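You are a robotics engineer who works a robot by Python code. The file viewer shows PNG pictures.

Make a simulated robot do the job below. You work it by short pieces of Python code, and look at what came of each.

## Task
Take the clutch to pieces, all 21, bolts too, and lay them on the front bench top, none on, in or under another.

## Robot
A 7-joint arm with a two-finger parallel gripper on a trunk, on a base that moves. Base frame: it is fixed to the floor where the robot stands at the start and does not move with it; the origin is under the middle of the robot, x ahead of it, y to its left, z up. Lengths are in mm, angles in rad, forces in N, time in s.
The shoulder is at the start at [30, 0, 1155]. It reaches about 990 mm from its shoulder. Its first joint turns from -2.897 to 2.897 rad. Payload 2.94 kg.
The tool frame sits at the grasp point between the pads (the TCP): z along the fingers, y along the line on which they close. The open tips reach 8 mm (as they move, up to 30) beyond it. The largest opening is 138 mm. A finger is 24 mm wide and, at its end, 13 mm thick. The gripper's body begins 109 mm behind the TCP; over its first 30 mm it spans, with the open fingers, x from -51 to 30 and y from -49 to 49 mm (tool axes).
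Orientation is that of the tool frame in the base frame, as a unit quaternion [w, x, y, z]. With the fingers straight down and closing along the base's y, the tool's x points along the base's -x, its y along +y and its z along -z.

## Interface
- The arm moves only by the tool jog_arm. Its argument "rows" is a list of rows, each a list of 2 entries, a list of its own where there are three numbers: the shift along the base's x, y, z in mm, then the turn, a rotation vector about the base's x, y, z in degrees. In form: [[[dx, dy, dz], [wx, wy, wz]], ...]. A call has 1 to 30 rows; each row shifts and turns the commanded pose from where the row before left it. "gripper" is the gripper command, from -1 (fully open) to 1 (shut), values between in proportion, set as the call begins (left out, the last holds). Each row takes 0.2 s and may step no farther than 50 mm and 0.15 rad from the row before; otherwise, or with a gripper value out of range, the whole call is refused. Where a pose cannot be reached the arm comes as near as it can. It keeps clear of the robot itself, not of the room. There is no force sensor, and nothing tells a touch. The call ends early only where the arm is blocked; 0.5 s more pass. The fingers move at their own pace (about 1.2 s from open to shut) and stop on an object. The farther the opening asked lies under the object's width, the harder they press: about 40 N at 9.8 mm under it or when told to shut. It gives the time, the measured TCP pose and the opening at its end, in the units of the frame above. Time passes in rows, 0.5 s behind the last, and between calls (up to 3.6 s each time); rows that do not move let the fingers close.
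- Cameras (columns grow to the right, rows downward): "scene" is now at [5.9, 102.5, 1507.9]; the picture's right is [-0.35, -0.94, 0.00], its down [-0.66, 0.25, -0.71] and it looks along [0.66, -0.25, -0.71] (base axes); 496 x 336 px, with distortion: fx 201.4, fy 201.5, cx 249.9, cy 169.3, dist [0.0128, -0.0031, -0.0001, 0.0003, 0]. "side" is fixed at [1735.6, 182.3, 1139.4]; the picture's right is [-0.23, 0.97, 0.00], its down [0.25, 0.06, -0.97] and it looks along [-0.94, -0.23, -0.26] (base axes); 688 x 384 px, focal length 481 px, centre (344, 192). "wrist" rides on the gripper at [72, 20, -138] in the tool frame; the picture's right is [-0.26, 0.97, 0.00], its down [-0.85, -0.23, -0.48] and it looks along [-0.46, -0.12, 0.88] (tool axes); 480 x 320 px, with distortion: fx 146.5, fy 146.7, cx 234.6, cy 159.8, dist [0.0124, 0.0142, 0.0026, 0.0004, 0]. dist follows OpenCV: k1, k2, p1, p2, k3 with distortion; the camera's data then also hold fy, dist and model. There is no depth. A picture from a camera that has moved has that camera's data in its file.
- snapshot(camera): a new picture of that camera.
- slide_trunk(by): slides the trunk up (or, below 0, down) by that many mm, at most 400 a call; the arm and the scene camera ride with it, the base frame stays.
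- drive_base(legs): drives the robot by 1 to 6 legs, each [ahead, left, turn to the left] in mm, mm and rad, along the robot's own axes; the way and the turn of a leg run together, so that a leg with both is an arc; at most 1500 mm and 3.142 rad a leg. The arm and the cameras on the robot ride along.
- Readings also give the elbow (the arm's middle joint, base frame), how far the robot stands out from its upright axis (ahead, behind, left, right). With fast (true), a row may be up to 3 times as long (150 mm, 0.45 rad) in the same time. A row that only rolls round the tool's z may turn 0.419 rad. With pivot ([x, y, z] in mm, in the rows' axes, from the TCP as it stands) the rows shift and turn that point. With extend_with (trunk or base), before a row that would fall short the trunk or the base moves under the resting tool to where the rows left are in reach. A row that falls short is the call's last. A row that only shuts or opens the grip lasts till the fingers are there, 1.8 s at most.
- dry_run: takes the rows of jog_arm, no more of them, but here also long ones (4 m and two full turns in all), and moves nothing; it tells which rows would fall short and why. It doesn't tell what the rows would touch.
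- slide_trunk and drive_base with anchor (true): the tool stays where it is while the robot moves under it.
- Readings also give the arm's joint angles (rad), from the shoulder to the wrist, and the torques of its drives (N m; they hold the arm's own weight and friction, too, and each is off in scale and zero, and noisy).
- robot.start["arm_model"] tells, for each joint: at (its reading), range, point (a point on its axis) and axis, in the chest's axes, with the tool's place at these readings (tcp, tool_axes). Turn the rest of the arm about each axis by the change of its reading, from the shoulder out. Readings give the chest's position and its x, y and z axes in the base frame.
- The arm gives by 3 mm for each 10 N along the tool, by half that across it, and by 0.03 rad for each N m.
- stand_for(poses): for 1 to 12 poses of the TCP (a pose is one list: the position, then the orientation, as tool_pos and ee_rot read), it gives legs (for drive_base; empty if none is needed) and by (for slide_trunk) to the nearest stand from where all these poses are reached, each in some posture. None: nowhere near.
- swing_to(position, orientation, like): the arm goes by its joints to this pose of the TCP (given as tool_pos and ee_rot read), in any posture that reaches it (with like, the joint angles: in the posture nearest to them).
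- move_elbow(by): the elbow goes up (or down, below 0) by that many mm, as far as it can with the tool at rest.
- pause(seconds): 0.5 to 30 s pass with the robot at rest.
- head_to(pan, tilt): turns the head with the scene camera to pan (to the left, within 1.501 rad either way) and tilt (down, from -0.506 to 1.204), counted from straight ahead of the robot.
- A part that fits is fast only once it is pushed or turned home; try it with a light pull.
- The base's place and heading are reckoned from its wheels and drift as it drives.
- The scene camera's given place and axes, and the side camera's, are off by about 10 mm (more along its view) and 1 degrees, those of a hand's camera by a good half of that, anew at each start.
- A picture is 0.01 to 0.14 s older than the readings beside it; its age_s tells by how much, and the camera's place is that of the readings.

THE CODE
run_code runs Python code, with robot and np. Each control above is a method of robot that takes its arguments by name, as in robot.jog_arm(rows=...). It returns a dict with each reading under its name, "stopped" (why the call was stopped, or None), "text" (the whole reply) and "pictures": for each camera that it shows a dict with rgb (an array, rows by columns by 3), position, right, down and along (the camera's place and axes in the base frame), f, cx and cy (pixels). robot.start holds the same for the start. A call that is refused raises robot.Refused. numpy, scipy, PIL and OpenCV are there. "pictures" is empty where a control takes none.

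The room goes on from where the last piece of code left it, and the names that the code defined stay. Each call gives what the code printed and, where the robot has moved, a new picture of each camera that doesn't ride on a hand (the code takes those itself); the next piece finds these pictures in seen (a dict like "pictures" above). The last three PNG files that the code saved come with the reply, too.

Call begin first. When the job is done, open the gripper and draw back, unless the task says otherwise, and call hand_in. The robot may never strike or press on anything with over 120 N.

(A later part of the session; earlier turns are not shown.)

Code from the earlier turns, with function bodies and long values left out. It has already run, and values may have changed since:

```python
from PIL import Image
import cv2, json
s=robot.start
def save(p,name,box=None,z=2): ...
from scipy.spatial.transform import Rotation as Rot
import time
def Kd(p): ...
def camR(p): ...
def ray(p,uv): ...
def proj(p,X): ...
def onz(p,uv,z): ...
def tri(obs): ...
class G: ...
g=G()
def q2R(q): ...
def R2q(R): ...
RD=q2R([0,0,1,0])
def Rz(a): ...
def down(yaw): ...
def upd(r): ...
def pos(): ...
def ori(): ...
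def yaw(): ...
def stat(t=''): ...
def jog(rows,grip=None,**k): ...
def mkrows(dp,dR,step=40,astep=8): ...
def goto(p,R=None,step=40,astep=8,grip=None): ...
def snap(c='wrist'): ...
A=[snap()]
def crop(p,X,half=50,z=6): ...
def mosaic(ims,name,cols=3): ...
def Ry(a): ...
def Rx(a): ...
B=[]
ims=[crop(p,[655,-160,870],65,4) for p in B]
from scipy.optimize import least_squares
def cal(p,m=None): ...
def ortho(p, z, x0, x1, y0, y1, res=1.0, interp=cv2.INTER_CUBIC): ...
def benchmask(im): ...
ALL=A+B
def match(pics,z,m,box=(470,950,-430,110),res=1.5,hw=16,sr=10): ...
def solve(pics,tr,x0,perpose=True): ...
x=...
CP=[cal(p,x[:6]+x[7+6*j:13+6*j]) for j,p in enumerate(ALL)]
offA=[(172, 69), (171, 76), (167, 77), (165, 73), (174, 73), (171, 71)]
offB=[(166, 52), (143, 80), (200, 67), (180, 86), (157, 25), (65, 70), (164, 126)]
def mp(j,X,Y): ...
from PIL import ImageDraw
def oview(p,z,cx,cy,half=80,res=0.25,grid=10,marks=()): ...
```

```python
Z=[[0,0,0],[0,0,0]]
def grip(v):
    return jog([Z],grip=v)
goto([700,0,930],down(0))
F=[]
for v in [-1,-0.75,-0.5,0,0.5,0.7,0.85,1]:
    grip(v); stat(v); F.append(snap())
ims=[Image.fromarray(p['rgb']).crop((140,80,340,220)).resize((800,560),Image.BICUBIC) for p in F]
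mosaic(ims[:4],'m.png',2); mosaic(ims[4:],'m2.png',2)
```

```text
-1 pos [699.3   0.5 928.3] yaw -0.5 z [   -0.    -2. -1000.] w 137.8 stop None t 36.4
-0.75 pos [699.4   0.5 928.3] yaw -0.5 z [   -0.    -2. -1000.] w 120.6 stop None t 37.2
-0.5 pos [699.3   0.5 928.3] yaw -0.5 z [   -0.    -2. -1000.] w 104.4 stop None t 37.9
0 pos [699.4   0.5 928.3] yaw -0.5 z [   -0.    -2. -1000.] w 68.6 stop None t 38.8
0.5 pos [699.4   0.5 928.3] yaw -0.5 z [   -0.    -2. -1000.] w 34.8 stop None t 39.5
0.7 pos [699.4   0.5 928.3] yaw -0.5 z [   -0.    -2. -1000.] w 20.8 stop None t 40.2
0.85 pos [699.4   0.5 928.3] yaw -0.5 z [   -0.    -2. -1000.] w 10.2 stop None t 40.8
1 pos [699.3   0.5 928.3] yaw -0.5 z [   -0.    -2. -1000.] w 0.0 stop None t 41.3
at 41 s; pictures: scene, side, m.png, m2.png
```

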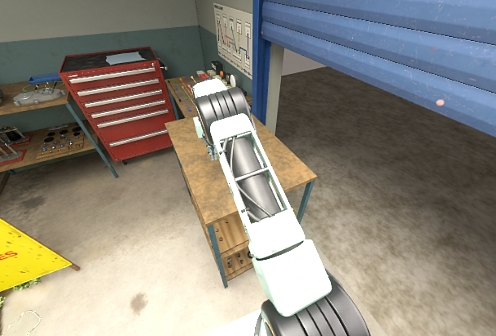

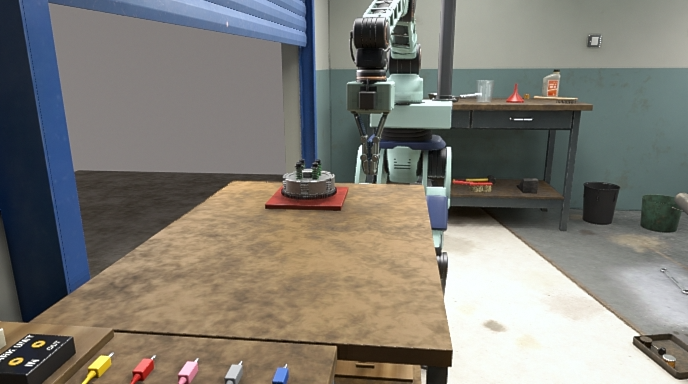

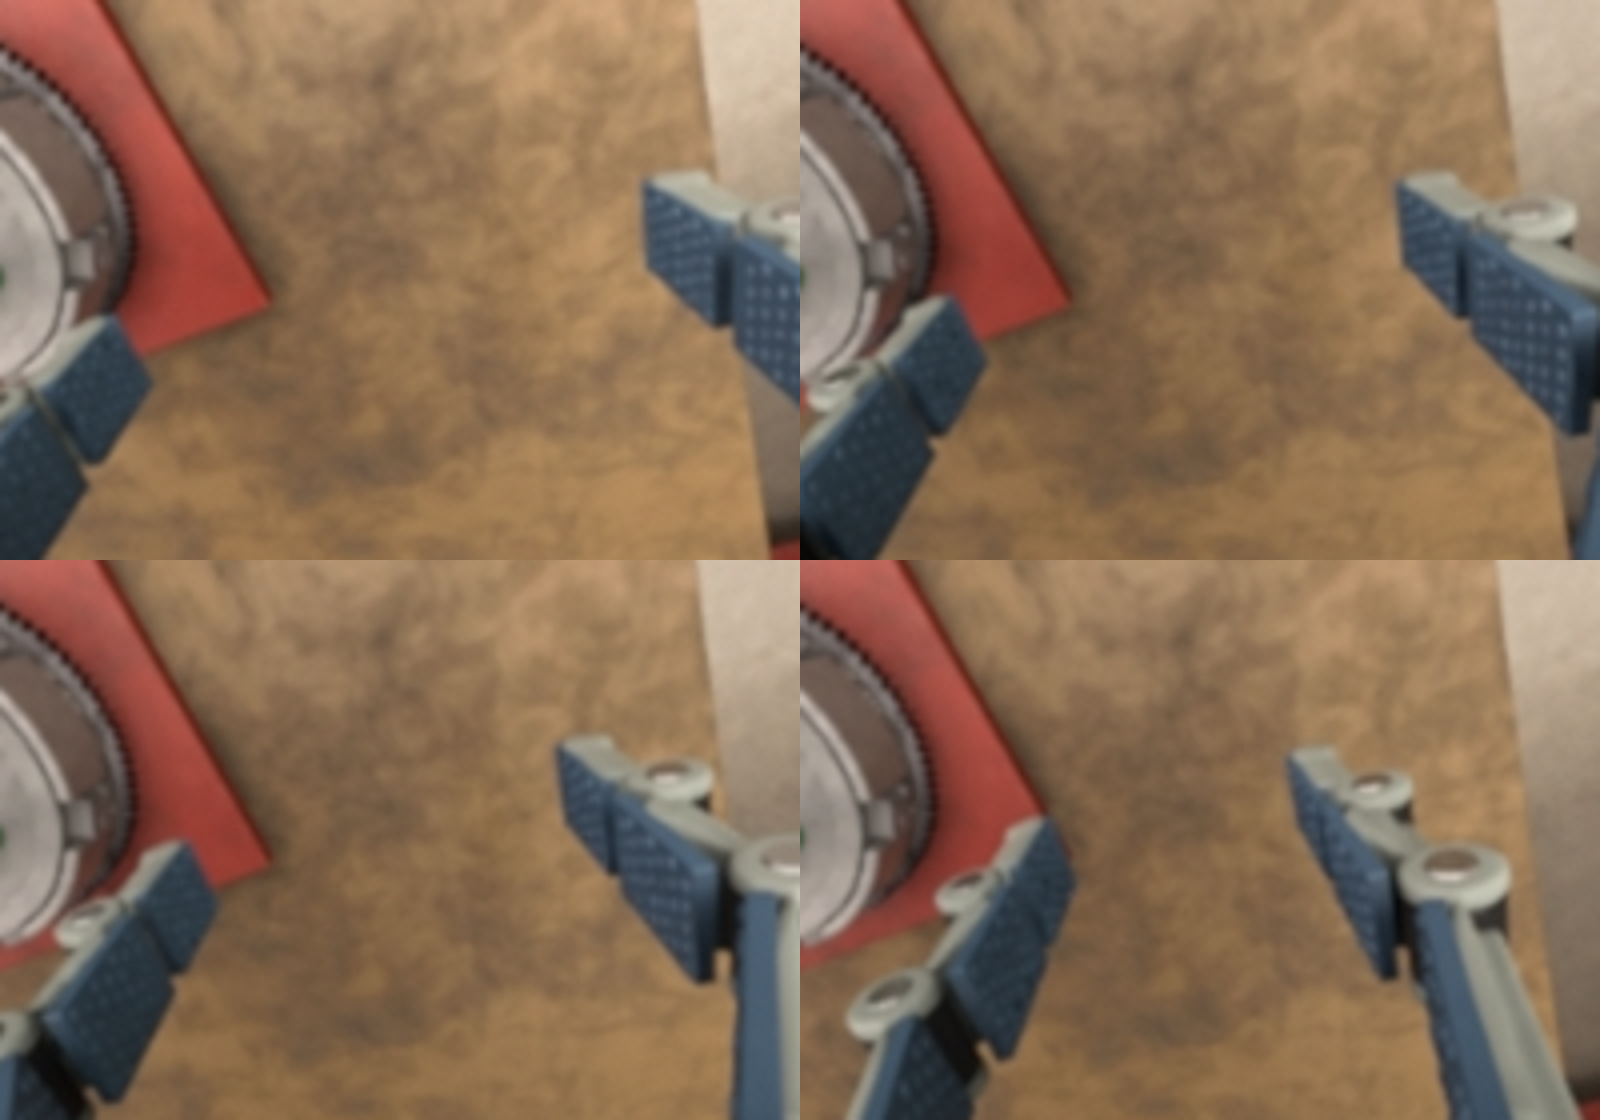

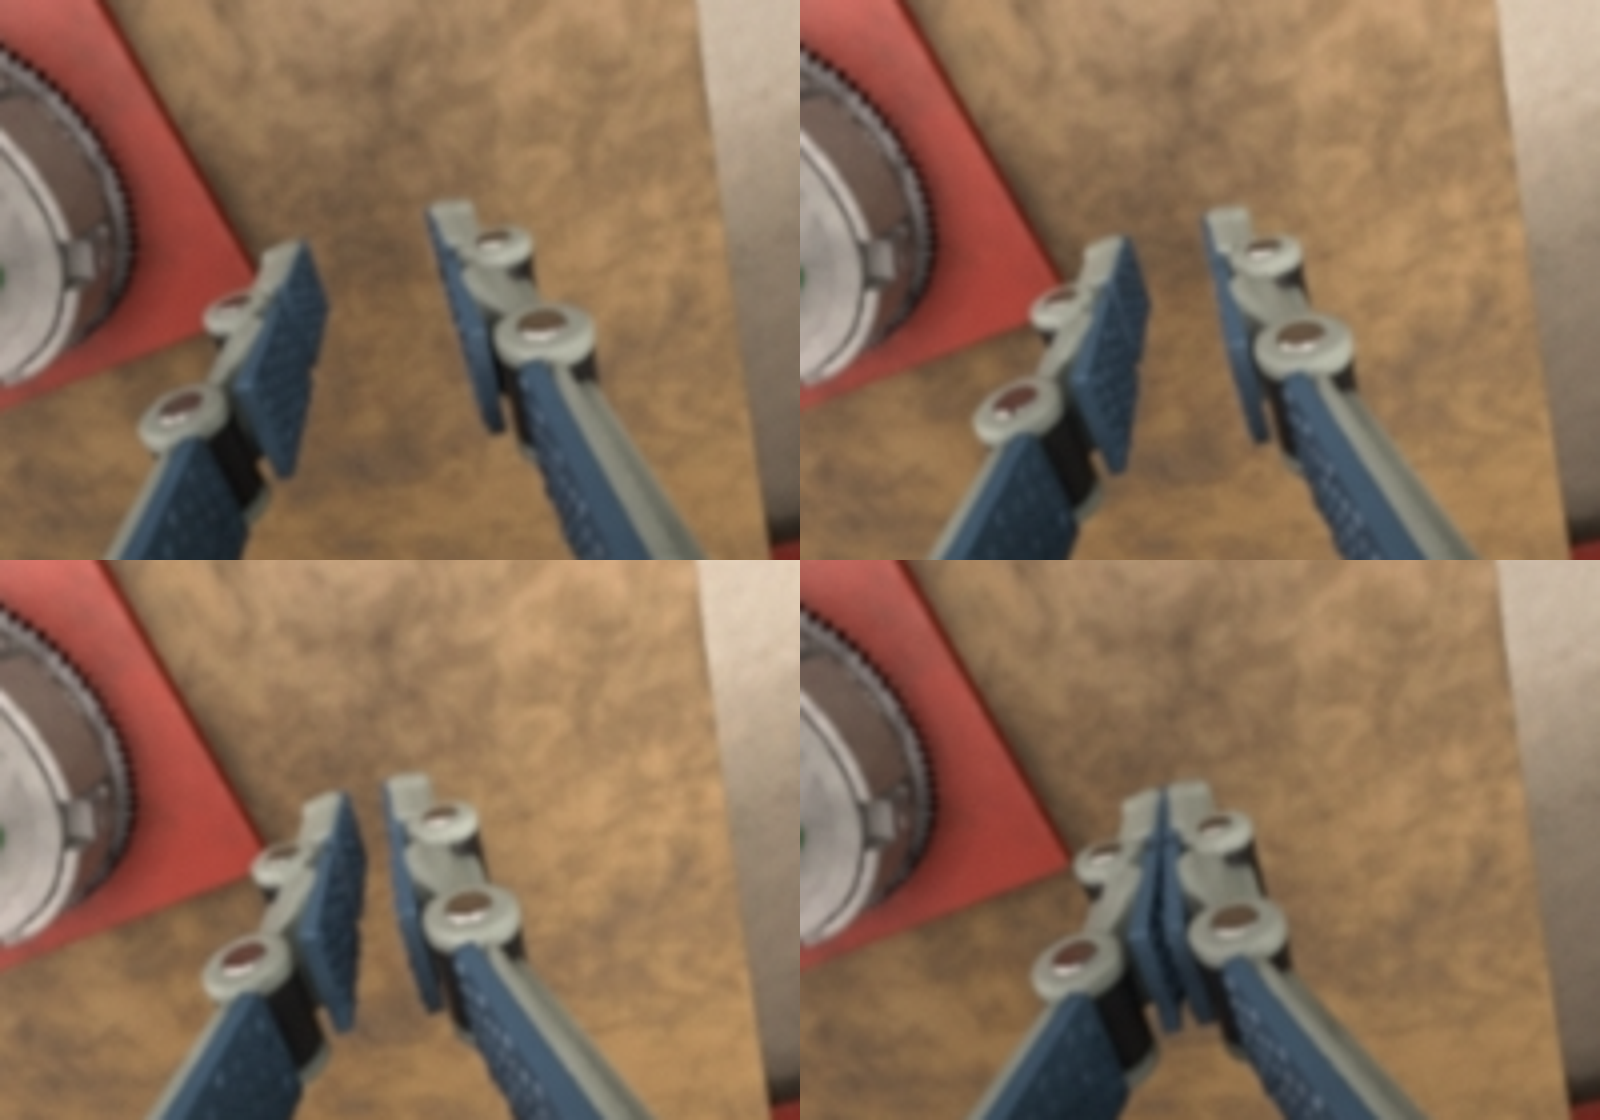

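```python
def toolray(p,uv):
    q=cal(p); return p['tR'].inv().apply(q['position']-p['tp']), p['tR'].inv().apply(ray(q,uv))
def fp(X,Y): return (140+(X%800+.5)/4-.5,80+(Y%560+.5)/4-.5)
pts={0:[(114,316),(642,183),(153,382),(647,265)],1:[(950,296),(1396,184),(987,358),(1402,263)],2:[(186,842),(556,746),(218,904),(563,820)],3:[(1050,817),(1287,757),(1076,880),(1297,828)],4:[(305,240),(425,208),(328,305)],5:[(1129,236),(1202,217),(1150,301)],6:[(346,792),(384,784),(366,855)],7:[(1163,788)]}
for k,ps in pts.items():
    p=F[k]; w=p['w']; out=[]
    for i,uv in enumerate(ps):
        o,v=toolray(p,fp(*uv)); xx=12 if i<2 else -12
        a=o+v*(xx-o[0])/v[0]
        yy=(-w/2 if i%2==0 else w/2); b=o+v*(yy-o[1])/v[1]
        out.append((a,b))
    print(w,*[f'{a}|{b}' for a,b in out])
print(o)
```

```text
137.8 [ 12.   -68.81   3.71]|[ 11.95 -68.9    3.86] [12.   68.01  3.47]|[11.07 68.9   5.92] [-12.   -70.37   7.39]|[-10.73 -68.9    5.04] [-12.    69.69   7.84]|[-10.84  68.9    5.69]
120.6 [ 12.   -61.62  12.05]|[ 12.87 -60.3    9.64] [12.   59.73 10.8 ]|[11.28 60.3  12.79] [-12.   -62.92  17.39]|[ -9.54 -60.3   12.52] [-12.    60.55  14.98]|[-11.56  60.3   14.12]
104.4 [ 12.   -51.98  15.69]|[ 11.84 -52.2   16.15] [12.   51.36 16.59]|[10.68 52.2  20.38] [-12.   -53.89  21.64]|[-10.21 -52.2   17.98] [-12.    51.96  22.32]|[-12.55  52.2   23.44]
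68.6 [ 12.   -34.53  23.13]|[ 12.23 -34.3   22.44] [12.   34.2  22.17]|[11.68 34.3  23.12] [-12.   -36.22  28.76]|[ -9.3  -34.3   23.03] [-12.    33.85  27.68]|[-14.18  34.3   32.28]
34.8 [ 12.   -18.19  25.56]|[ 13.15 -17.4   22.07] [12.   17.25 26.37]|[21.05 17.4  -1.29] [-12.   -19.21  30.45]|[ -8.29 -17.4   22.48]
20.8 [ 12.   -10.81  23.64]|[ 12.75 -10.4   21.4 ] [12.   10.5  23.76]|[11.35 10.4  25.73] [-12.   -11.97  29.48]|[ -8.02 -10.4   20.99]
10.2 [12.   -5.77 23.3 ]|[13.47 -5.1  18.88] [12.    5.29 21.79]|[11.23  5.1  24.08] [-12.    -6.83  30.99]|[-6.7  -5.1  19.57]
0.0 [12.   -0.76 22.71]|[14.1   0.   16.41]
[  64.24   18.12 -133.58]
at 41 s; pictures: none, as the robot has not moved
```

```python
t0=time.time()
grip(0.7)
goto([650,0,875],down(0)); stat()
for i in range(5):
    jog([[[0,0,-0.5],[0,0,0]]]); print(pos(),g.last['joint torques'],g.last['t'])
for i in range(4):
    jog([[[0.5,0,0],[0,0,0]]]); print(pos())
for i in range(4):
    jog([[[0,0.5,0],[0,0,0]]]); print(pos())
for i in range(4):
    goto([650,0,870],down(0)); stat()
print(g.last['text']); print(time.time()-t0)
```

```text
pos [650.6   0.1 875.7] yaw 0.1 z [    2.    -2. -1000.] w 20.8 stop None t 43.0
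[651.   -1.2 875.5] [0.45, -21.34, -1.63, -7.15, -0.03, 0.13, 0.06] 43.3
[651.   -1.2 875.6] [0.02, -21.5, -1.86, -6.93, 0.01, 0.01, 0.03] 43.6
[651.5  -1.4 875.3] [-0.03, -21.64, -1.76, -6.61, -0.03, -0.08, 0.04] 44.3
[650.4  -0.4 875.4] [0.15, -21.77, -1.65, -6.87, -0.01, 0.05, 0.06] 44.5
[650.9  -1.1 873.8] [-0.3, -22.28, -1.58, -6.56, -0.02, -0.07, 0.01] 45.1
[651.1  -1.6 873.3]
[651.1  -1.7 873.3]
[651.1  -1.7 873.3]
[653.7  -1.4 874. ]
[653.5  -1.4 874. ]
[654.4   0.3 873.6]
[653.1   1.7 873.5]
[652.7   2.  873.3]
 pos [649.8  -0.2 870.8] yaw 0.1 z [    0.    -2. -1000.] w 20.8 stop None t 49.4
 pos [651.    1.  868.7] yaw 0.1 z [    2.     6. -1000.] w 20.8 stop None t 49.9
 pos [650.   -1.7 871.2] yaw -0.3 z [   -0.    -2. -1000.] w 20.8 stop None t 50.5
 pos [650.2   0.6 869. ] yaw -0.0 z [    0.    -2. -1000.] w 20.8 stop None t 51.1
t: 51.1
tool_pos: [650.2, 0.6, 869.0]
ee_rot: [0.0, 0.0, 1.0, -0.001]
width: 20.8
joint angles: [-0.087, 0.995, -0.15, 1.225, 0.154, 0.932, -0.091]
joint torques: [-0.28, -21.53, -1.65, -7.35, -0.05, 0.05, 0.07]
elbow: [349.6, 22.6, 1323.9]
joints allow a turn about the tool's z of: [3.491, -3.491]
trunk travel left (down, up): [-375.0, 79.0]
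robot x, y, heading: [-3.5, 1.3, 0.0]
stands out: [701.0, 283.0, 283.0, 283.0]
chest position: [-0.0, 0.2, 1155.0]
chest axes: [[1.0, 0.0, -0.0001], [0.0, 1.0, -0.0001], [0.0001, 0.0001, 1.0]]
head pan, tilt: [-0.361, 0.787]
8.597480058670044
at 51 s; pictures: scene, side
```

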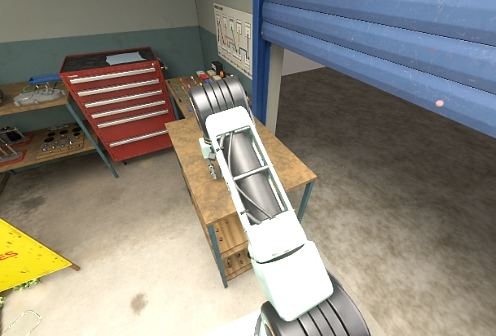

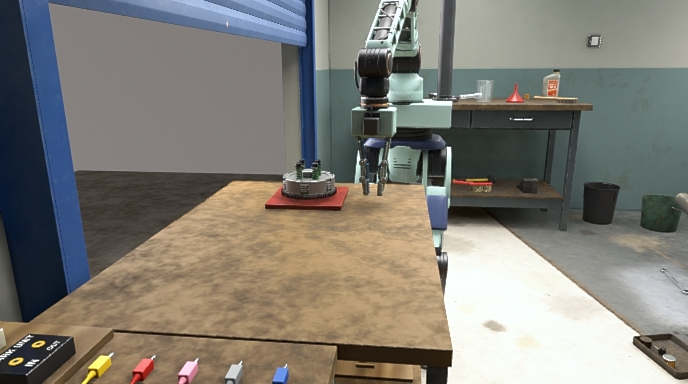

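```python
def pause(t=0.5): return upd(robot.pause(seconds=t))
g.cp=pos().copy(); g.cR=ori()
def err(): return pos()-g.cp, np.degrees((ori()*g.cR.inv()).as_rotvec())
def jogc(rows,grip=None,**k):
    r=jog(rows,grip,**k)
    for a,b in rows:
        g.cp=g.cp+np.array(a,float); g.cR=Rot.from_rotvec(np.radians(b))*g.cR
    return r
def mv(p=None,R=None,step=40,astep=8,grip=None,settle=0):
    R=g.cR if R is None else R; p=g.cp if p is None else np.array(p,float)
    rows=mkrows(p-g.cp,R*g.cR.inv(),step,astep)
    for i in range(0,len(rows),30):
        r=jogc(rows[i:i+30],grip)
        if r['stopped']: break
    if settle: pause(settle)
    return r
for d in [[0,0,20],[0,0,-20],[20,0,0],[-20,0,0],[0,20,0],[0,-20,0],[0,0,20],[0,0,-10],[0,0,-5],[0,0,-2],[0,0,-1],[0,0,-1],[0,0,-1]]:
    mv(g.cp+d); a=err(); t1=g.last['t']; pause(0.5); b=err(); pause(1); c=err()
    print(d,t1,a[0],b[0],c[0],c[1],g.last['chest position'])
```

```text
[0, 0, 20] 51.7 [-0.7  0.7  1.1] [-0.9  0.5  1. ] [-0.9  0.5  1. ] [0. 0. 0.] [-0.1, 0.1, 1155.0]
[0, 0, -20] 53.8 [-1.4 -0.1  0.1] [-1.3  0.   0.2] [-1.3  0.   0.2] [0. 0. 0.] [-0.1, 0.1, 1155.0]
[20, 0, 0] 55.9 [-1.7 -0.6 -0.6] [-1.4 -0.5 -0.8] [-1.4 -0.5 -0.7] [0. 0. 0.] [-0.1, 0.1, 1155.0]
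[-20, 0, 0] 58.0 [-0.4 -0.3  1.4] [-1.1 -1.5  1.3] [-1.1 -1.5  1.3] [0. 0. 0.] [-0.1, 0.1, 1155.0]
[0, 20, 0] 60.1 [-0.4 -2.3  1.2] [-0.5 -1.9  1. ] [-0.4 -2.   1. ] [0. 0. 0.] [-0.1, 0.1, 1155.0]
[0, -20, 0] 62.2 [-0.8  0.3  1.7] [ 0.5 -0.4  1.6] [ 0.5 -0.4  1.7] [0. 0. 0.] [-0.1, 0.1, 1155.0]
[0, 0, 20] 64.3 [-0.2  0.9  1. ] [-0.2  0.9  0.8] [-0.2  0.9  0.8] [0. 0. 0.] [-0.1, 0.1, 1155.0]
[0, 0, -10] 66.4 [-0.4  0.3  0.8] [-0.2  0.2  1. ] [-0.2  0.2  1. ] [0. 0. 0.] [-0.1, 0.1, 1155.0]
[0, 0, -5] 68.4 [-0.6 -0.2  1.3] [-0.7 -0.2  1. ] [-0.7 -0.2  1. ] [0. 0. 0.] [-0.1, 0.1, 1155.0]
[0, 0, -2] 70.4 [ 0.3 -0.4  1.3] [ 0.3 -0.4  1.4] [ 0.3 -0.4  1.4] [0. 0. 0.] [-0.1, 0.1, 1155.0]
[0, 0, -1] 72.4 [-0.7  0.2  0.2] [-0.7  0.2  0.3] [-0.7  0.2  0.3] [0. 0. 0.] [-0.1, 0.1, 1155.0]
[0, 0, -1] 74.4 [0.  0.7 0.2] [0.1 0.7 0.4] [0.1 0.7 0.4] [0. 0. 0.] [-0.1, 0.1, 1155.0]
[0, 0, -1] 76.3 [-0.2  0.1  0.7] [-0.1  0.2  0.8] [-0.1  0.1  0.9] [0. 0. 0.] [-0.1, 0.1, 1155.0]
at 78 s; pictures: scene, side
```

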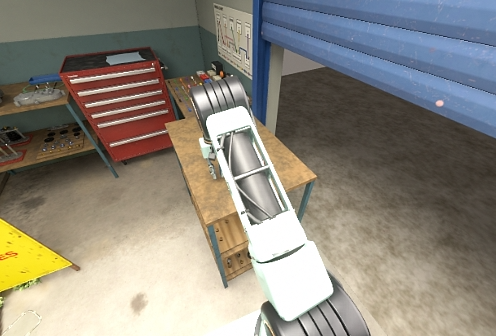

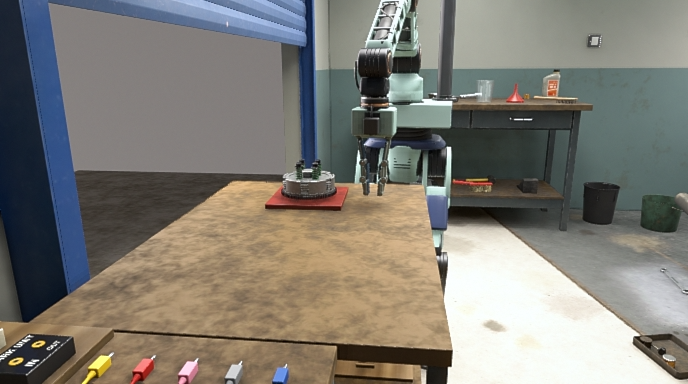

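```python
def snap(c='wrist'):
    r=robot.snapshot(camera=c); p=r['pictures'][c]
    p['tp']=pos(); p['tR']=ori(); p['w']=g.last['width']; p['cp']=g.cp.copy(); p['cR']=g.cR
    return p
grip(-1)
rng=np.random.default_rng(0)
E=[];D=[]
mv([650,0,960],down(0))
for P,yw,tx,ty in [([650,0,930],0,0,0),([600,-20,900],40,0,0),([700,10,890],-40,0,0),([760,0,900],-90,0,0),([800,-50,900],-20,20,0),([850,-100,900],0,0,-25),([860,-160,900],50,0,0),([860,-200,920],100,0,0),([850,-250,900],0,-20,0),([800,-300,900],0,0,-20),([700,-320,920],60,0,0),([620,-330,920],0,0,0),([650,-300,980],0,0,0),([659,-156,960],0,0,0),([659,-156,960],90,0,0),([659,-156,960],0,0,-20),([659,-156,960],-90,0,0),([720,-156,960],0,0,0),([720,-30,960],0,0,0),([650,0,880],0,0,0)]:
    mv(P,Rx(tx)*Ry(ty)*down(yw),settle=0.5); e=err(); E.append(np.r_[e[0],e[1]]); D.append(snap()); print(P,yw,E[-1],g.last['chest position'])
E=np.array(E); print(E.mean(0),E.std(0))
```

```text
[650, 0, 930] 0 [-1.3   1.4   1.7  -0.11  0.    0.  ] [-0.1, 0.1, 1155.0]
[600, -20, 900] 40 [ 0.2  -0.7   0.9   0.07  0.15  0.24] [-0.1, 0.1, 1155.0]
[700, 10, 890] -40 [-0.   -0.6  -1.    0.19  0.18  0.23] [-0.1, 0.1, 1155.0]
[760, 0, 900] -90 [-17.     2.    -2.9    0.32  -0.16  12.59] [0.3, 0.3, 1146.6]
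[800, -50, 900] -20 [-45.    37.4   -0.7  -12.62   5.39 -36.04] [0.4, 0.3, 1147.0]
[850, -100, 900] 0 [-45.8   38.2   -0.3    6.81 -11.01 -36.67] [-0.1, 0.5, 1144.5]
[860, -160, 900] 50 [-46.7   43.5   -1.8    3.59 -16.88 -41.23] [-0.5, 0.9, 1135.1]
[860, -200, 920] 100 [-48.2   77.1  -18.9   12.25 -14.22 -83.75] [-0.3, 0.9, 1135.3]
[850, -250, 900] 0 [-47.4  100.4  -10.7   -1.37 -29.09 -36.03] [-0.1, 0.5, 1133.9]
[800, -300, 900] 0 [-45.2   99.8   -9.9   13.67 -15.23 -41.59] [-0.3, -0.3, 1131.6]
[700, -320, 920] 60 [-37.5  102.9   -8.4   13.22  -9.43 -46.48] [2.3, 0.4, 1139.0]
[620, -330, 920] 0 [-46.9  101.   -10.1   -1.18 -15.18 -43.31] [-0.3, 0.7, 1139.4]
[650, -300, 980] 0 [-45.6   99.    -9.8   -1.3  -15.31 -43.82] [0.0, 0.5, 1139.3]
[659, -156, 960] 0 [-47.1  101.7  -10.9   -1.18 -15.2  -43.82] [-0.2, 0.5, 1146.0]
[659, -156, 960] 90 [-45.8   98.7   -8.2   14.99  -1.33 -43.96] [-0.2, 0.5, 1146.0]
[659, -156, 960] 0 [-46.2   98.8   -8.5   13.92 -15.11 -41.67] [-0.2, 0.5, 1146.0]
[659, -156, 960] -90 [-46.2   98.6   -8.4  -15.08   1.58 -44.06] [-0.2, 0.5, 1146.0]
[720, -156, 960] 0 [-46.1  101.6   -8.5   -1.3  -14.96 -43.83] [0.3, -1.1, 1154.3]
[720, -30, 960] 0 [-45.6   98.9   -9.7   -1.18 -15.07 -44.04] [0.3, -1.1, 1154.3]
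[650, 0, 880] 0 [-44.7   98.7   -9.7   -1.18 -15.07 -44.04] [-0.5, 0.3, 1154.9]
[-37.41  69.92  -6.79   2.13  -9.8  -35.06] [16.88 40.6   5.11  8.05  8.63 21.5 ]
at 125 s; pictures: scene, side
```

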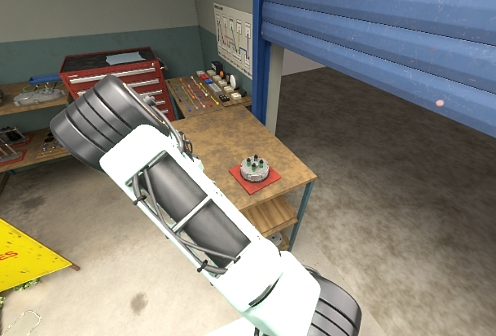

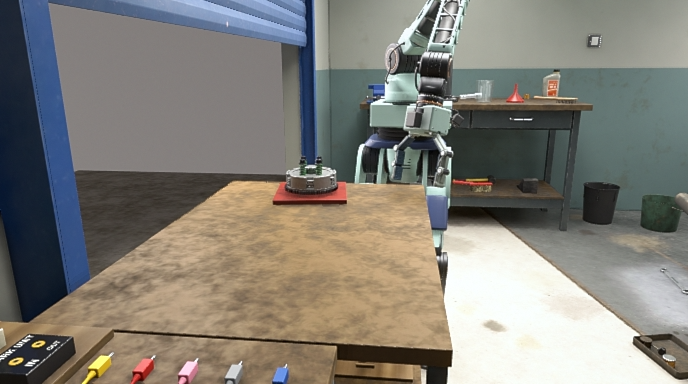

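```python
print(g.last['text'])
class Short(Exception): pass
def resync(): g.cp=pos().copy(); g.cR=ori()
def jogc(rows,grip=None,tol=(5,2.0),**k):
    r=jog(rows,grip,**k)
    for a,b in rows:
        g.cp=g.cp+np.array(a,float); g.cR=Rot.from_rotvec(np.radians(b))*g.cR
    e=err()
    extra=[l for l in r['text'].split('\n') if not any(l.startswith(h) for h in ('t:','tool_pos','ee_rot','width','joint','elbow','trunk travel','robot x','stands out','chest','head pan'))]
    if extra: print('TEXT',extra)
    if r['stopped'] or np.linalg.norm(e[0])>tol[0] or np.linalg.norm(e[1])>tol[1]:
        print(r['text']); raise Short(f'off by {e}')
    return r
resync()
mv(g.cp+[0,0,130])
mv([620,60,1010],down(0)); stat()
p=snap(); save(p,'w.png')
mosaic([Image.fromarray(p['rgb']) for p in D[3:15]],'m.png',3)
oview(cal(p),833,650,-150,half=160,res=0.4,grid=20).save('o.png')
```

```text
t: 125.5
tool_pos: [605.3, 98.7, 870.3]
ee_rot: [0.128, 0.374, 0.919, -0.01]
width: 138.0
joint angles: [-0.66, 0.888, -0.581, 1.662, 0.518, 0.545, 0.651]
joint torques: [0.09, -18.14, -5.58, -5.96, -0.09, -0.29, 0.03]
elbow: [277.0, 167.4, 1359.3]
trunk travel left (down, up): [-375.0, 79.0]
robot x, y, heading: [-3.5, 1.3, 0.0]
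stands out: [671.0, 283.0, 283.0, 283.0]
chest position: [-0.5, 0.3, 1154.9]
chest axes: [[1.0, 0.0, 0.0], [0.0, 1.0, 0.0], [0.0, 0.0, 1.0]]
head pan, tilt: [-0.361, 0.787]
 pos [ 621.    60.5 1010.6] yaw 0.1 z [    0.    -6. -1000.] w 138.0 stop None t 128.4
at 128 s; pictures: scene, side, w.png, m.png, o.png
```

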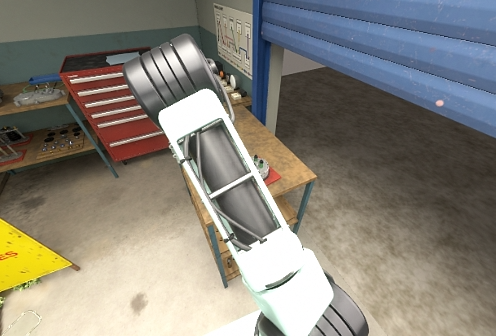

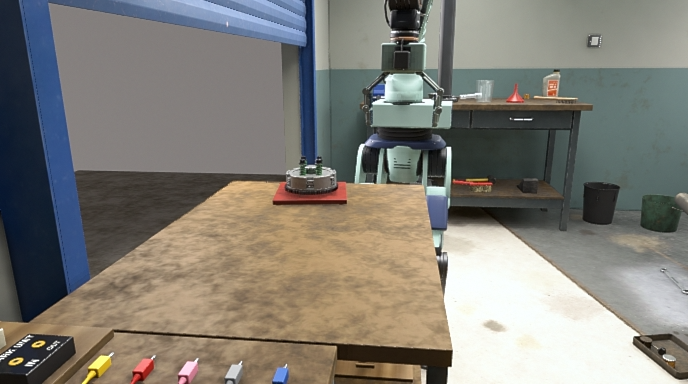

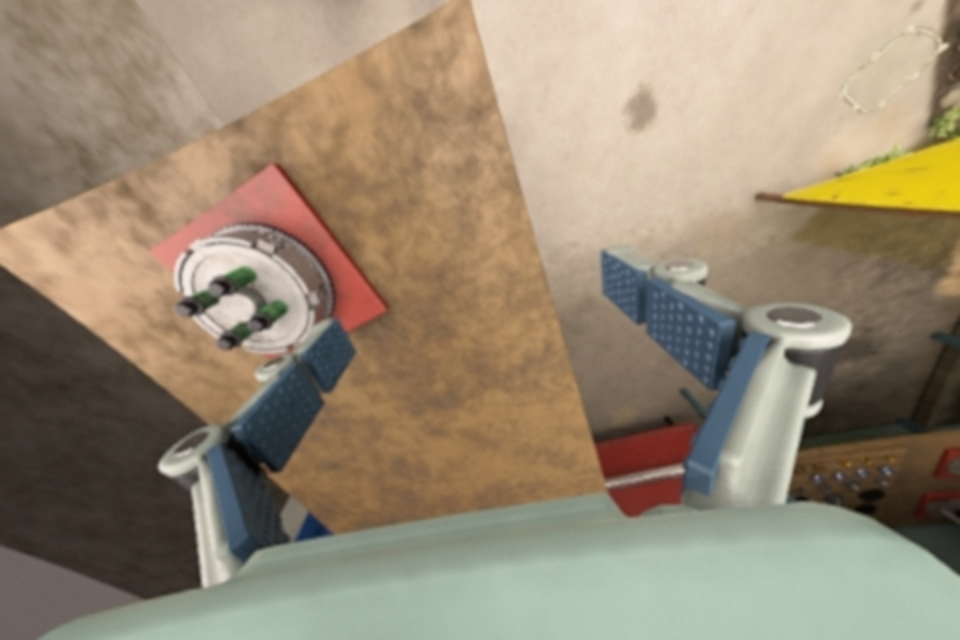

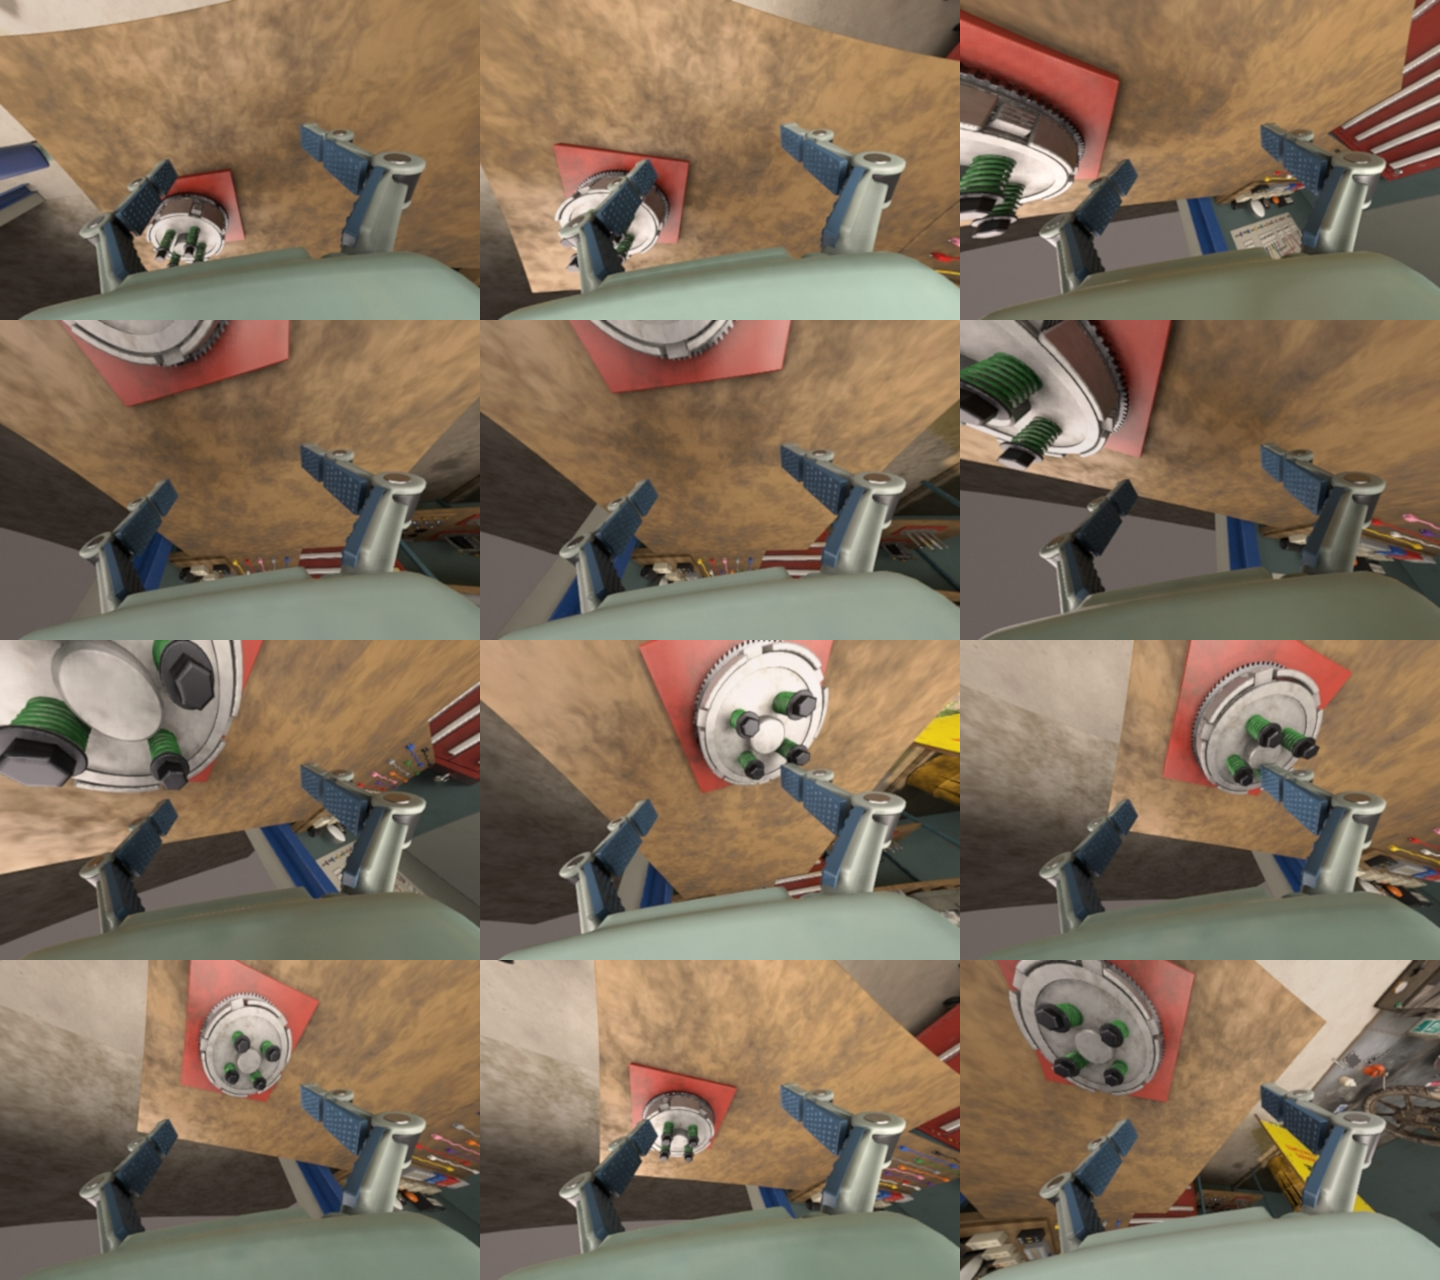

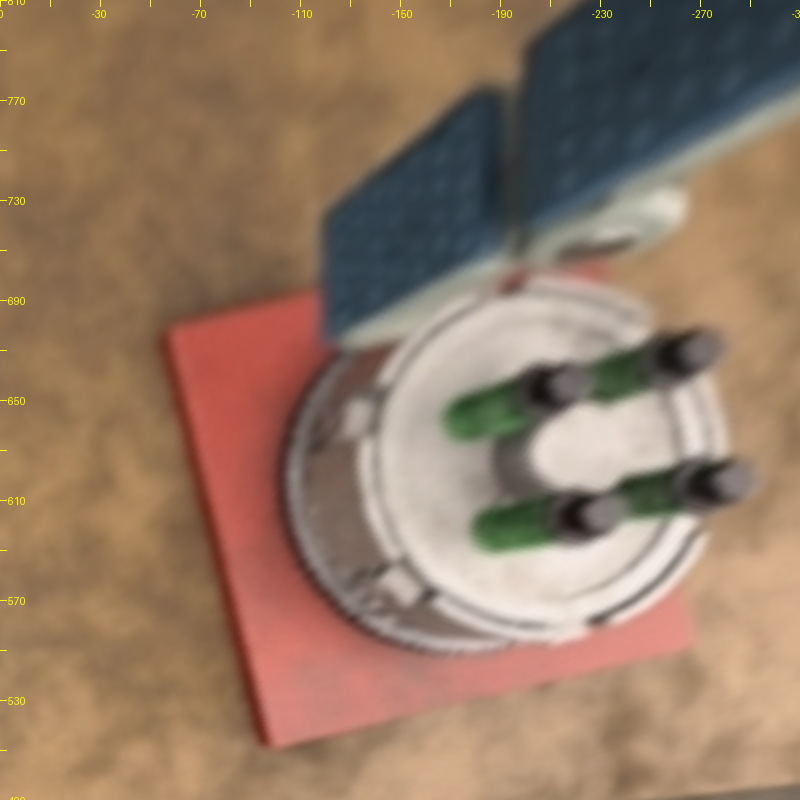

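```python
mv([560,-160,1020],down(0)); p=snap()
q=cal(p)
o1=oview(q,833,620,-160,half=140,res=0.4,grid=20); o1.save('o.png')
H=[]
for pan,tilt in [(0.6,0.8),(1.3,0.9),(0.3,1.15),(0.35,0.5)]:
    upd(robot.head_to(pan=pan,tilt=tilt)); H.append(snap('scene'))
mosaic([Image.fromarray(h['rgb']).resize((744,504),Image.BICUBIC) for h in H],'m.png',2)
oview(H[0],0,700,500,half=1000,res=2.5,grid=100).save('f.png')
```

```text
at 136 s; pictures: scene, side, o.png, m.png, f.png
```

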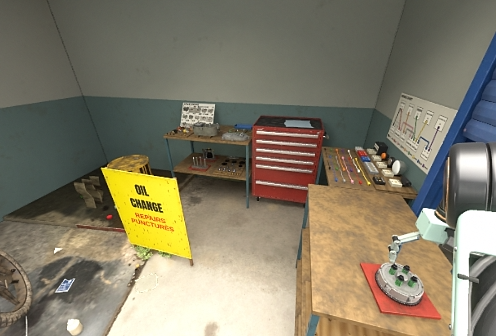

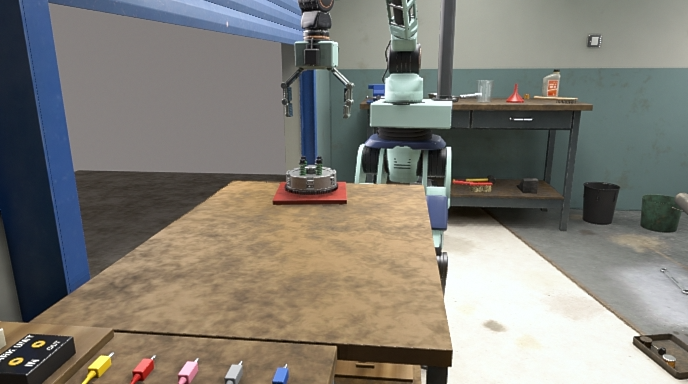

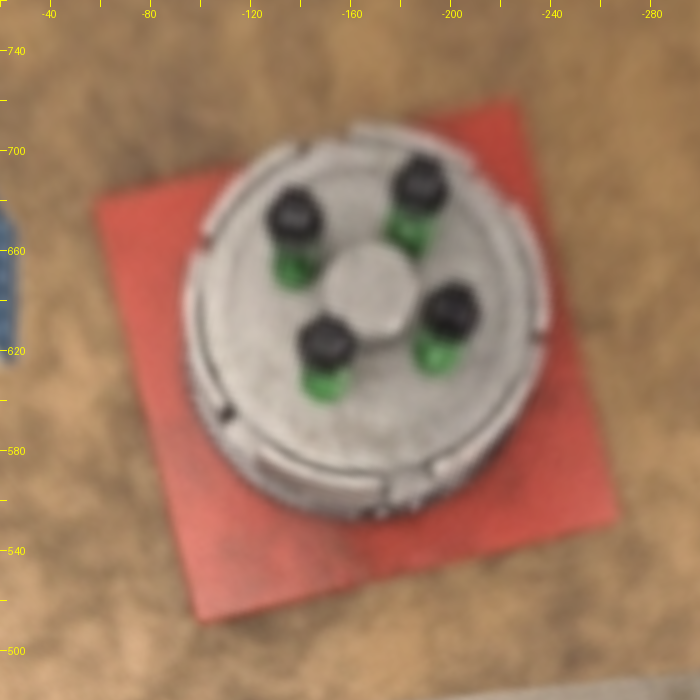

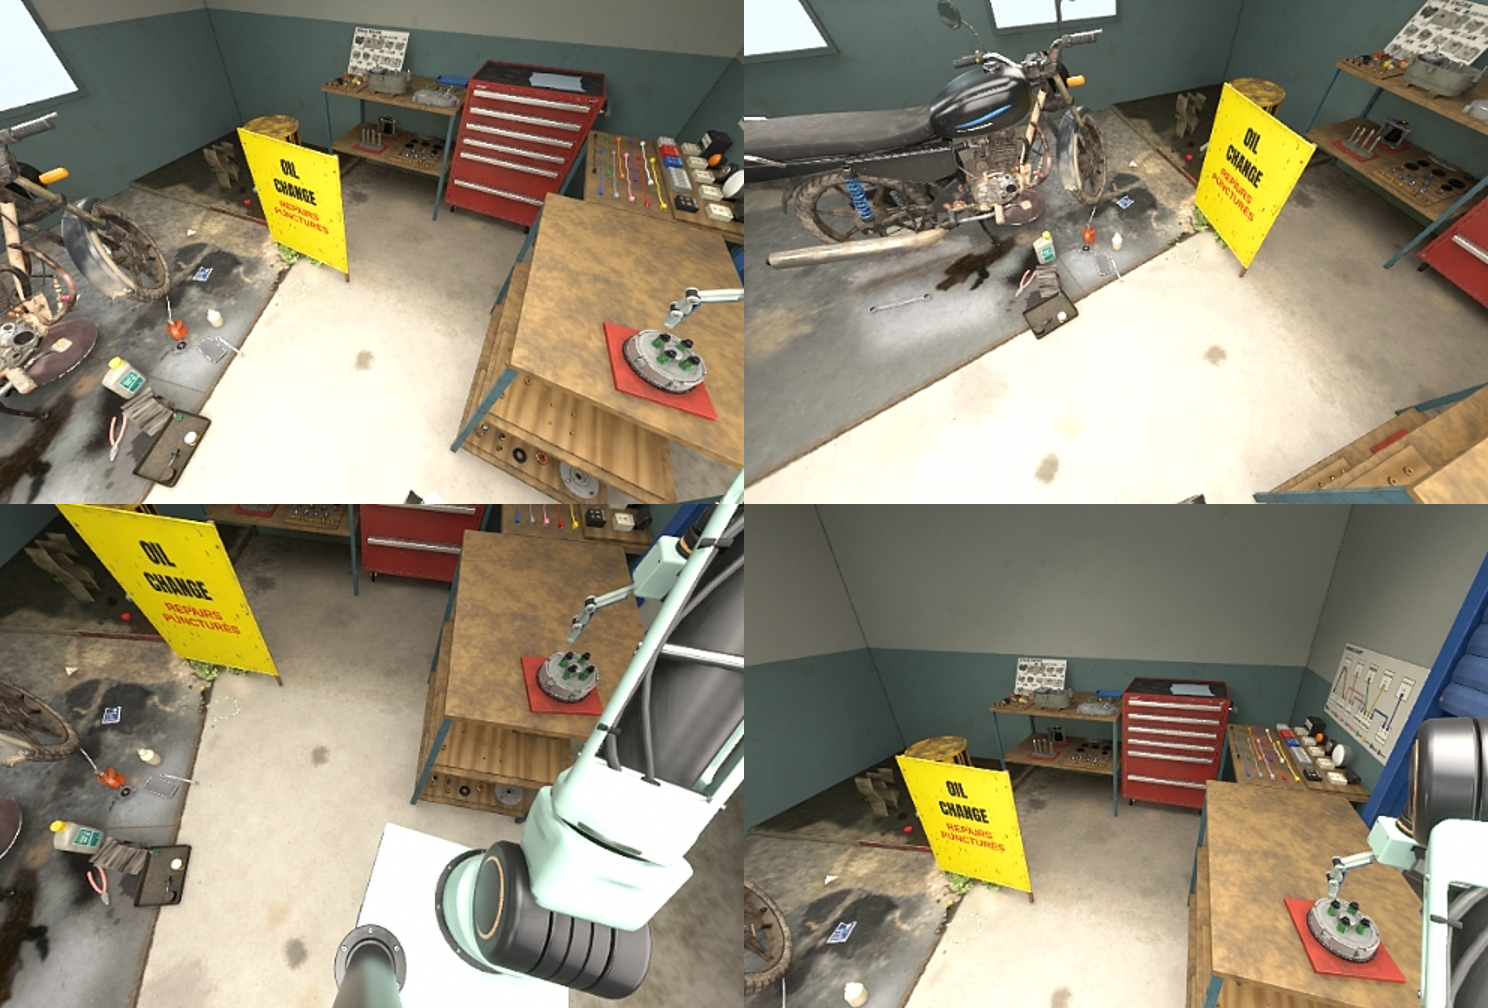

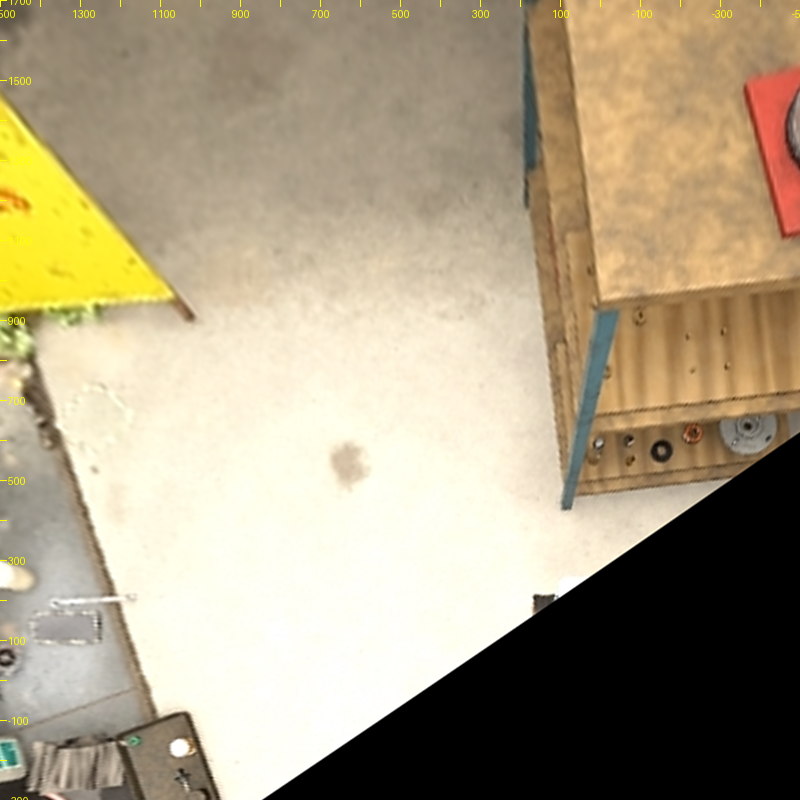

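```python
upd(robot.head_to(pan=-0.1,tilt=0.9))
def wcmd(w): return float(np.clip(1-w/69.0,-1,1))
def setw(w): return jogc([Z],grip=wcmd(w))
def tq(): return np.array(g.last['joint torques'])
E=[]
def lg():
    e=err(); E.append(np.r_[e[0],e[1]])
mv([560,20,1000],down(0),grip=1); lg()
for z,yw in [(960,10),(930,-10),(900,10),(880,-5),(860,0)]:
    mv([560,20,z],down(yw),settle=0.5); lg()
print(np.array(E)); e=np.mean(E,0); print(e)
def fixcmd(e):
    g.cp=g.cp+e[:3]; g.cR=Rot.from_rotvec(np.radians(e[3:]))*g.cR
fixcmd(e)
mv([560,20,855],down(0),settle=0.5); t0=tq()
for z in np.arange(854,838,-1.0):
    mv([560,20,z],settle=0.5); d=tq()-t0; print(z,pos(),d,g.last['width'])
    if abs(d[1])>4.5: break
mv([560,20,870])
```

```text
[[ 0.6   1.5   0.1  -0.46 -0.23  0.11]
 [-1.2  -0.1  -2.7  -0.24  0.09  0.21]
 [-0.8  -0.6  -1.7  -0.21  0.25  0.36]
 [ 0.5   0.7   0.1  -0.34 -0.03  0.21]
 [-1.5   0.7   0.2  -0.23  0.01  0.3 ]
 [ 0.7   0.1   0.2  -0.34  0.23  0.23]]
[-0.28  0.38 -0.63 -0.3   0.05  0.24]
854.0 [560.9  21.1 854.6] [-0.15 -0.1  -0.25  0.06 -0.01  0.    0.02] 0.0
853.0 [560.7  20.  853.5] [ 0.13  0.08  0.06 -0.02  0.   -0.04  0.  ] 0.0
852.0 [560.6  19.8 852.9] [-0.07 -0.05  0.03  0.08  0.04  0.02 -0.03] 0.0
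851.0 [561.   21.1 851.8] [ 0.01 -0.17  0.16 -0.14  0.05 -0.02 -0.03] 0.0
850.0 [560.8  21.1 850.5] [ 0.18 -0.05  0.24 -0.13 -0.02  0.02  0.  ] 0.0
849.0 [560.2  20.3 850.2] [ 0.23 -0.13  0.    0.03  0.01 -0.02 -0.02] 0.0
848.0 [561.   20.8 848. ] [-0.04  0.09 -0.07  0.01 -0.03 -0.04  0.  ] 0.0
847.0 [560.1  20.7 847.7] [ 0.16 -0.21  0.09 -0.15  0.01  0.01 -0.01] 0.0
846.0 [559.9  20.3 847. ] [ 0.05 -0.02 -0.13  0.05  0.02 -0.02 -0.01] 0.0
845.0 [560.3  19.5 846.1] [ 0.52  1.   -0.36  0.66 -0.21 -0.03  0.02] 0.0
844.0 [560.2  19.5 846. ] [ 0.71  2.17  0.2   0.95 -0.1  -0.13  0.01] 0.0
843.0 [560.2  19.5 846. ] [ 0.33  3.16  0.21  0.97 -0.06 -0.19  0.04] 0.0
842.0 [560.2  19.5 846. ] [ 0.42  3.96  0.63  1.61 -0.05 -0.36  0.01] 0.0
t: 159.3
tool_pos: [560.2, 19.5, 846.0]
ee_rot: [0.0, -0.001, 1.0, 0.002]
width: 0.0
joint angles: [-0.29, 0.867, -0.356, 1.646, 0.428, 0.707, -0.281]
joint torques: [0.83, -12.99, -2.59, -4.03, -0.01, -0.45, -0.01]
elbow: [316.8, 73.3, 1362.4]
joints allow a turn about the tool's z of: [3.665, -3.84]
trunk travel left (down, up): [-375.0, 79.0]
robot x, y, heading: [-3.5, 1.3, 0.0]
stands out: [611.0, 283.0, 283.0, 283.0]
chest position: [-2.4, 0.3, 1155.2]
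chest axes: [[1.0, 0.0, 0.0011], [0.0, 1.0, 0.0], [-0.0011, 0.0, 1.0]]
head pan, tilt: [-0.098, 0.901]
Traceback (most recent call last):
  File "code15", line 18, in <module>
    mv([560,20,z],settle=0.5); d=tq()-t0; print(z,pos(),d,g.last['width'])
    ~~^^^^^^^^^^^^^^^^^^^^^^^
  File "code11", line 14, in mv
    r=jogc(rows[i:i+30],grip)
  File "code13", line 13, in jogc
    print(r['text']); raise Short(f'off by {e}')
                      ^^^^^^^^^^^^^^^^^^^^^^^^^^
Short: off by (array([ 0.2, -0.5,  5. ]), array([0.23, 0.  , 0.11]))
at 159 s; pictures: scene, side
```

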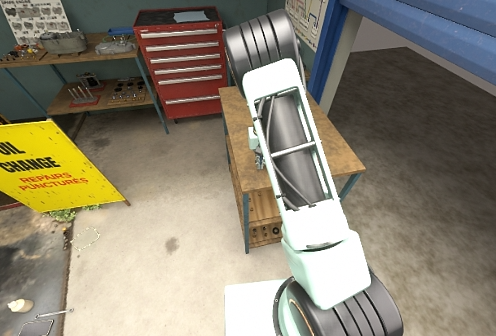

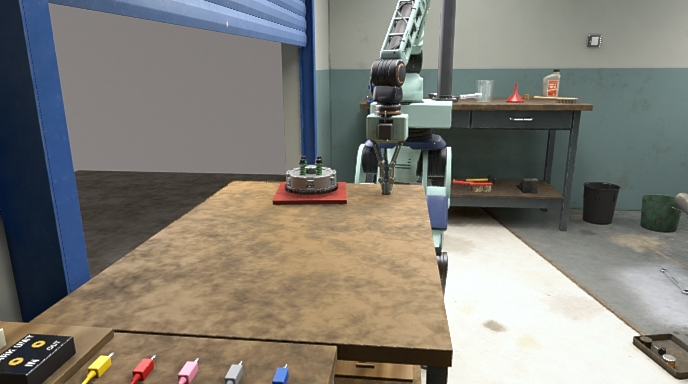

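```python
mv([560,20,856])
AM=s['arm_model']
def jac(q=None):
    q=np.array(g.last['joint angles']) if q is None else q
    pts=np.array(AM['point'],float); ax=np.array(AM['axis'],float); tcp=np.array(AM['tcp'],float)
    for i in range(7):
        R=Rot.from_rotvec(ax[i]*(q[i]-AM['at'][i]))
        pts[i+1:]=R.apply(pts[i+1:]-pts[i])+pts[i] if i<6 else pts[i+1:]
        if i<6: ax[i+1:]=R.apply(ax[i+1:])
        tcp=R.apply(tcp-pts[i])+pts[i]
    C=np.array(g.last['chest axes']).T
    J=np.r_[C@np.cross(ax,(tcp-pts)/1000).T,C@ax.T]
    return J
SIG=np.array([.2,.15,.15,.1,.05,.03,.025])
def tqm(n=2):
    a=[]
    for i in range(n): pause(0.5); a.append(tq())
    return np.mean(a,0)
def wrench(d):
    # force on the tool from outside (N, N m), mild prior on the moments
    J=jac(); Aw=np.r_[-J.T/SIG[:,None],np.diag([1/30,1/30,1/30,1/0.3,1/0.3,1/0.3])]
    return np.linalg.lstsq(Aw,np.r_[d/SIG,np.zeros(6)],rcond=None)[0]
def touch(zmin,step=1.0,thr=3.0,verbose=False,back=0):
    t0=tqm(2); log=[]
    while g.cp[2]-step>=zmin-1e-6:
        mv(g.cp+[0,0,-step],settle=0.5); f=wrench(tq()-t0); log.append((g.cp[2],f[2]))
        if verbose: print('%.1f'%g.cp[2],pos(),f)
        if f[2]>thr:
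            f=wrench(tqm(2)-t0)
            if f[2]>thr*0.8:
                zc=g.cp[2]+f[2]/2.2
                if back: mv([g.cp[0],g.cp[1],zc+back])
                return zc
    return None
TIP={}
for w,z0 in [(12,851),(30,852),(70,850),(104,844),(113,842),(122,838),(130,835),(138,832)]:
    mv([560,10,860]); setw(w); mv([560,10,z0+1])
    zc=touch(z0-11,verbose=w in(12,122),back=8); TIP[g.last['width']]=zc-820; print(w,g.last['width'],zc-820)
mv([560,10,900])
```

```text
851.0 [560.9   9.9 850.3] [ 0.51 -0.24  0.05  0.14  0.07  0.03]
850.0 [561.3  10.  850.2] [ 0.19  0.04 -0.09 -0.01  0.05  0.03]
849.0 [561.3  10.  850.2] [-0.81 -0.02 -0.02 -0.   -0.23 -0.01]
848.0 [559.7  10.7 850.1] [-0.72  0.15  0.58 -0.07 -0.22 -0.  ]
847.0 [560.    9.5 849. ] [-0.17  0.08  0.8   0.01  0.    0.01]
846.0 [560.    9.4 849. ] [ 0.5  -0.04  2.53 -0.02  0.14  0.03]
845.0 [559.9   9.4 848.9] [-0.8   0.24  4.82 -0.07 -0.13  0.01]
12 12.0 27.15375872183074
30 29.6 29.936129610920602
70 70.1 28.17786619855508
104 104.0 21.86635075467518
113 112.8 18.81354561560545
838.0 [560.5  11.2 837.8] [ 0.49 -0.2  -0.69  0.14  0.1   0.07]
837.0 [560.7  12.9 837.6] [-0.21 -0.21  0.05  0.08 -0.09  0.02]
836.0 [560.3  10.3 836.6] [-0.33 -0.33  0.23  0.04 -0.08  0.02]
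835.0 [559.4  11.1 835. ] [-0.3   0.27  0.29 -0.12 -0.07  0.03]
834.0 [559.5  11.  834.6] [ 0.33 -0.16  3.42 -0.02  0.21  0.04]
122 122.0 15.624950720049924
130 130.4 13.027034334882956
138 137.9 8.071367264421497
at 240 s; pictures: scene, side
```

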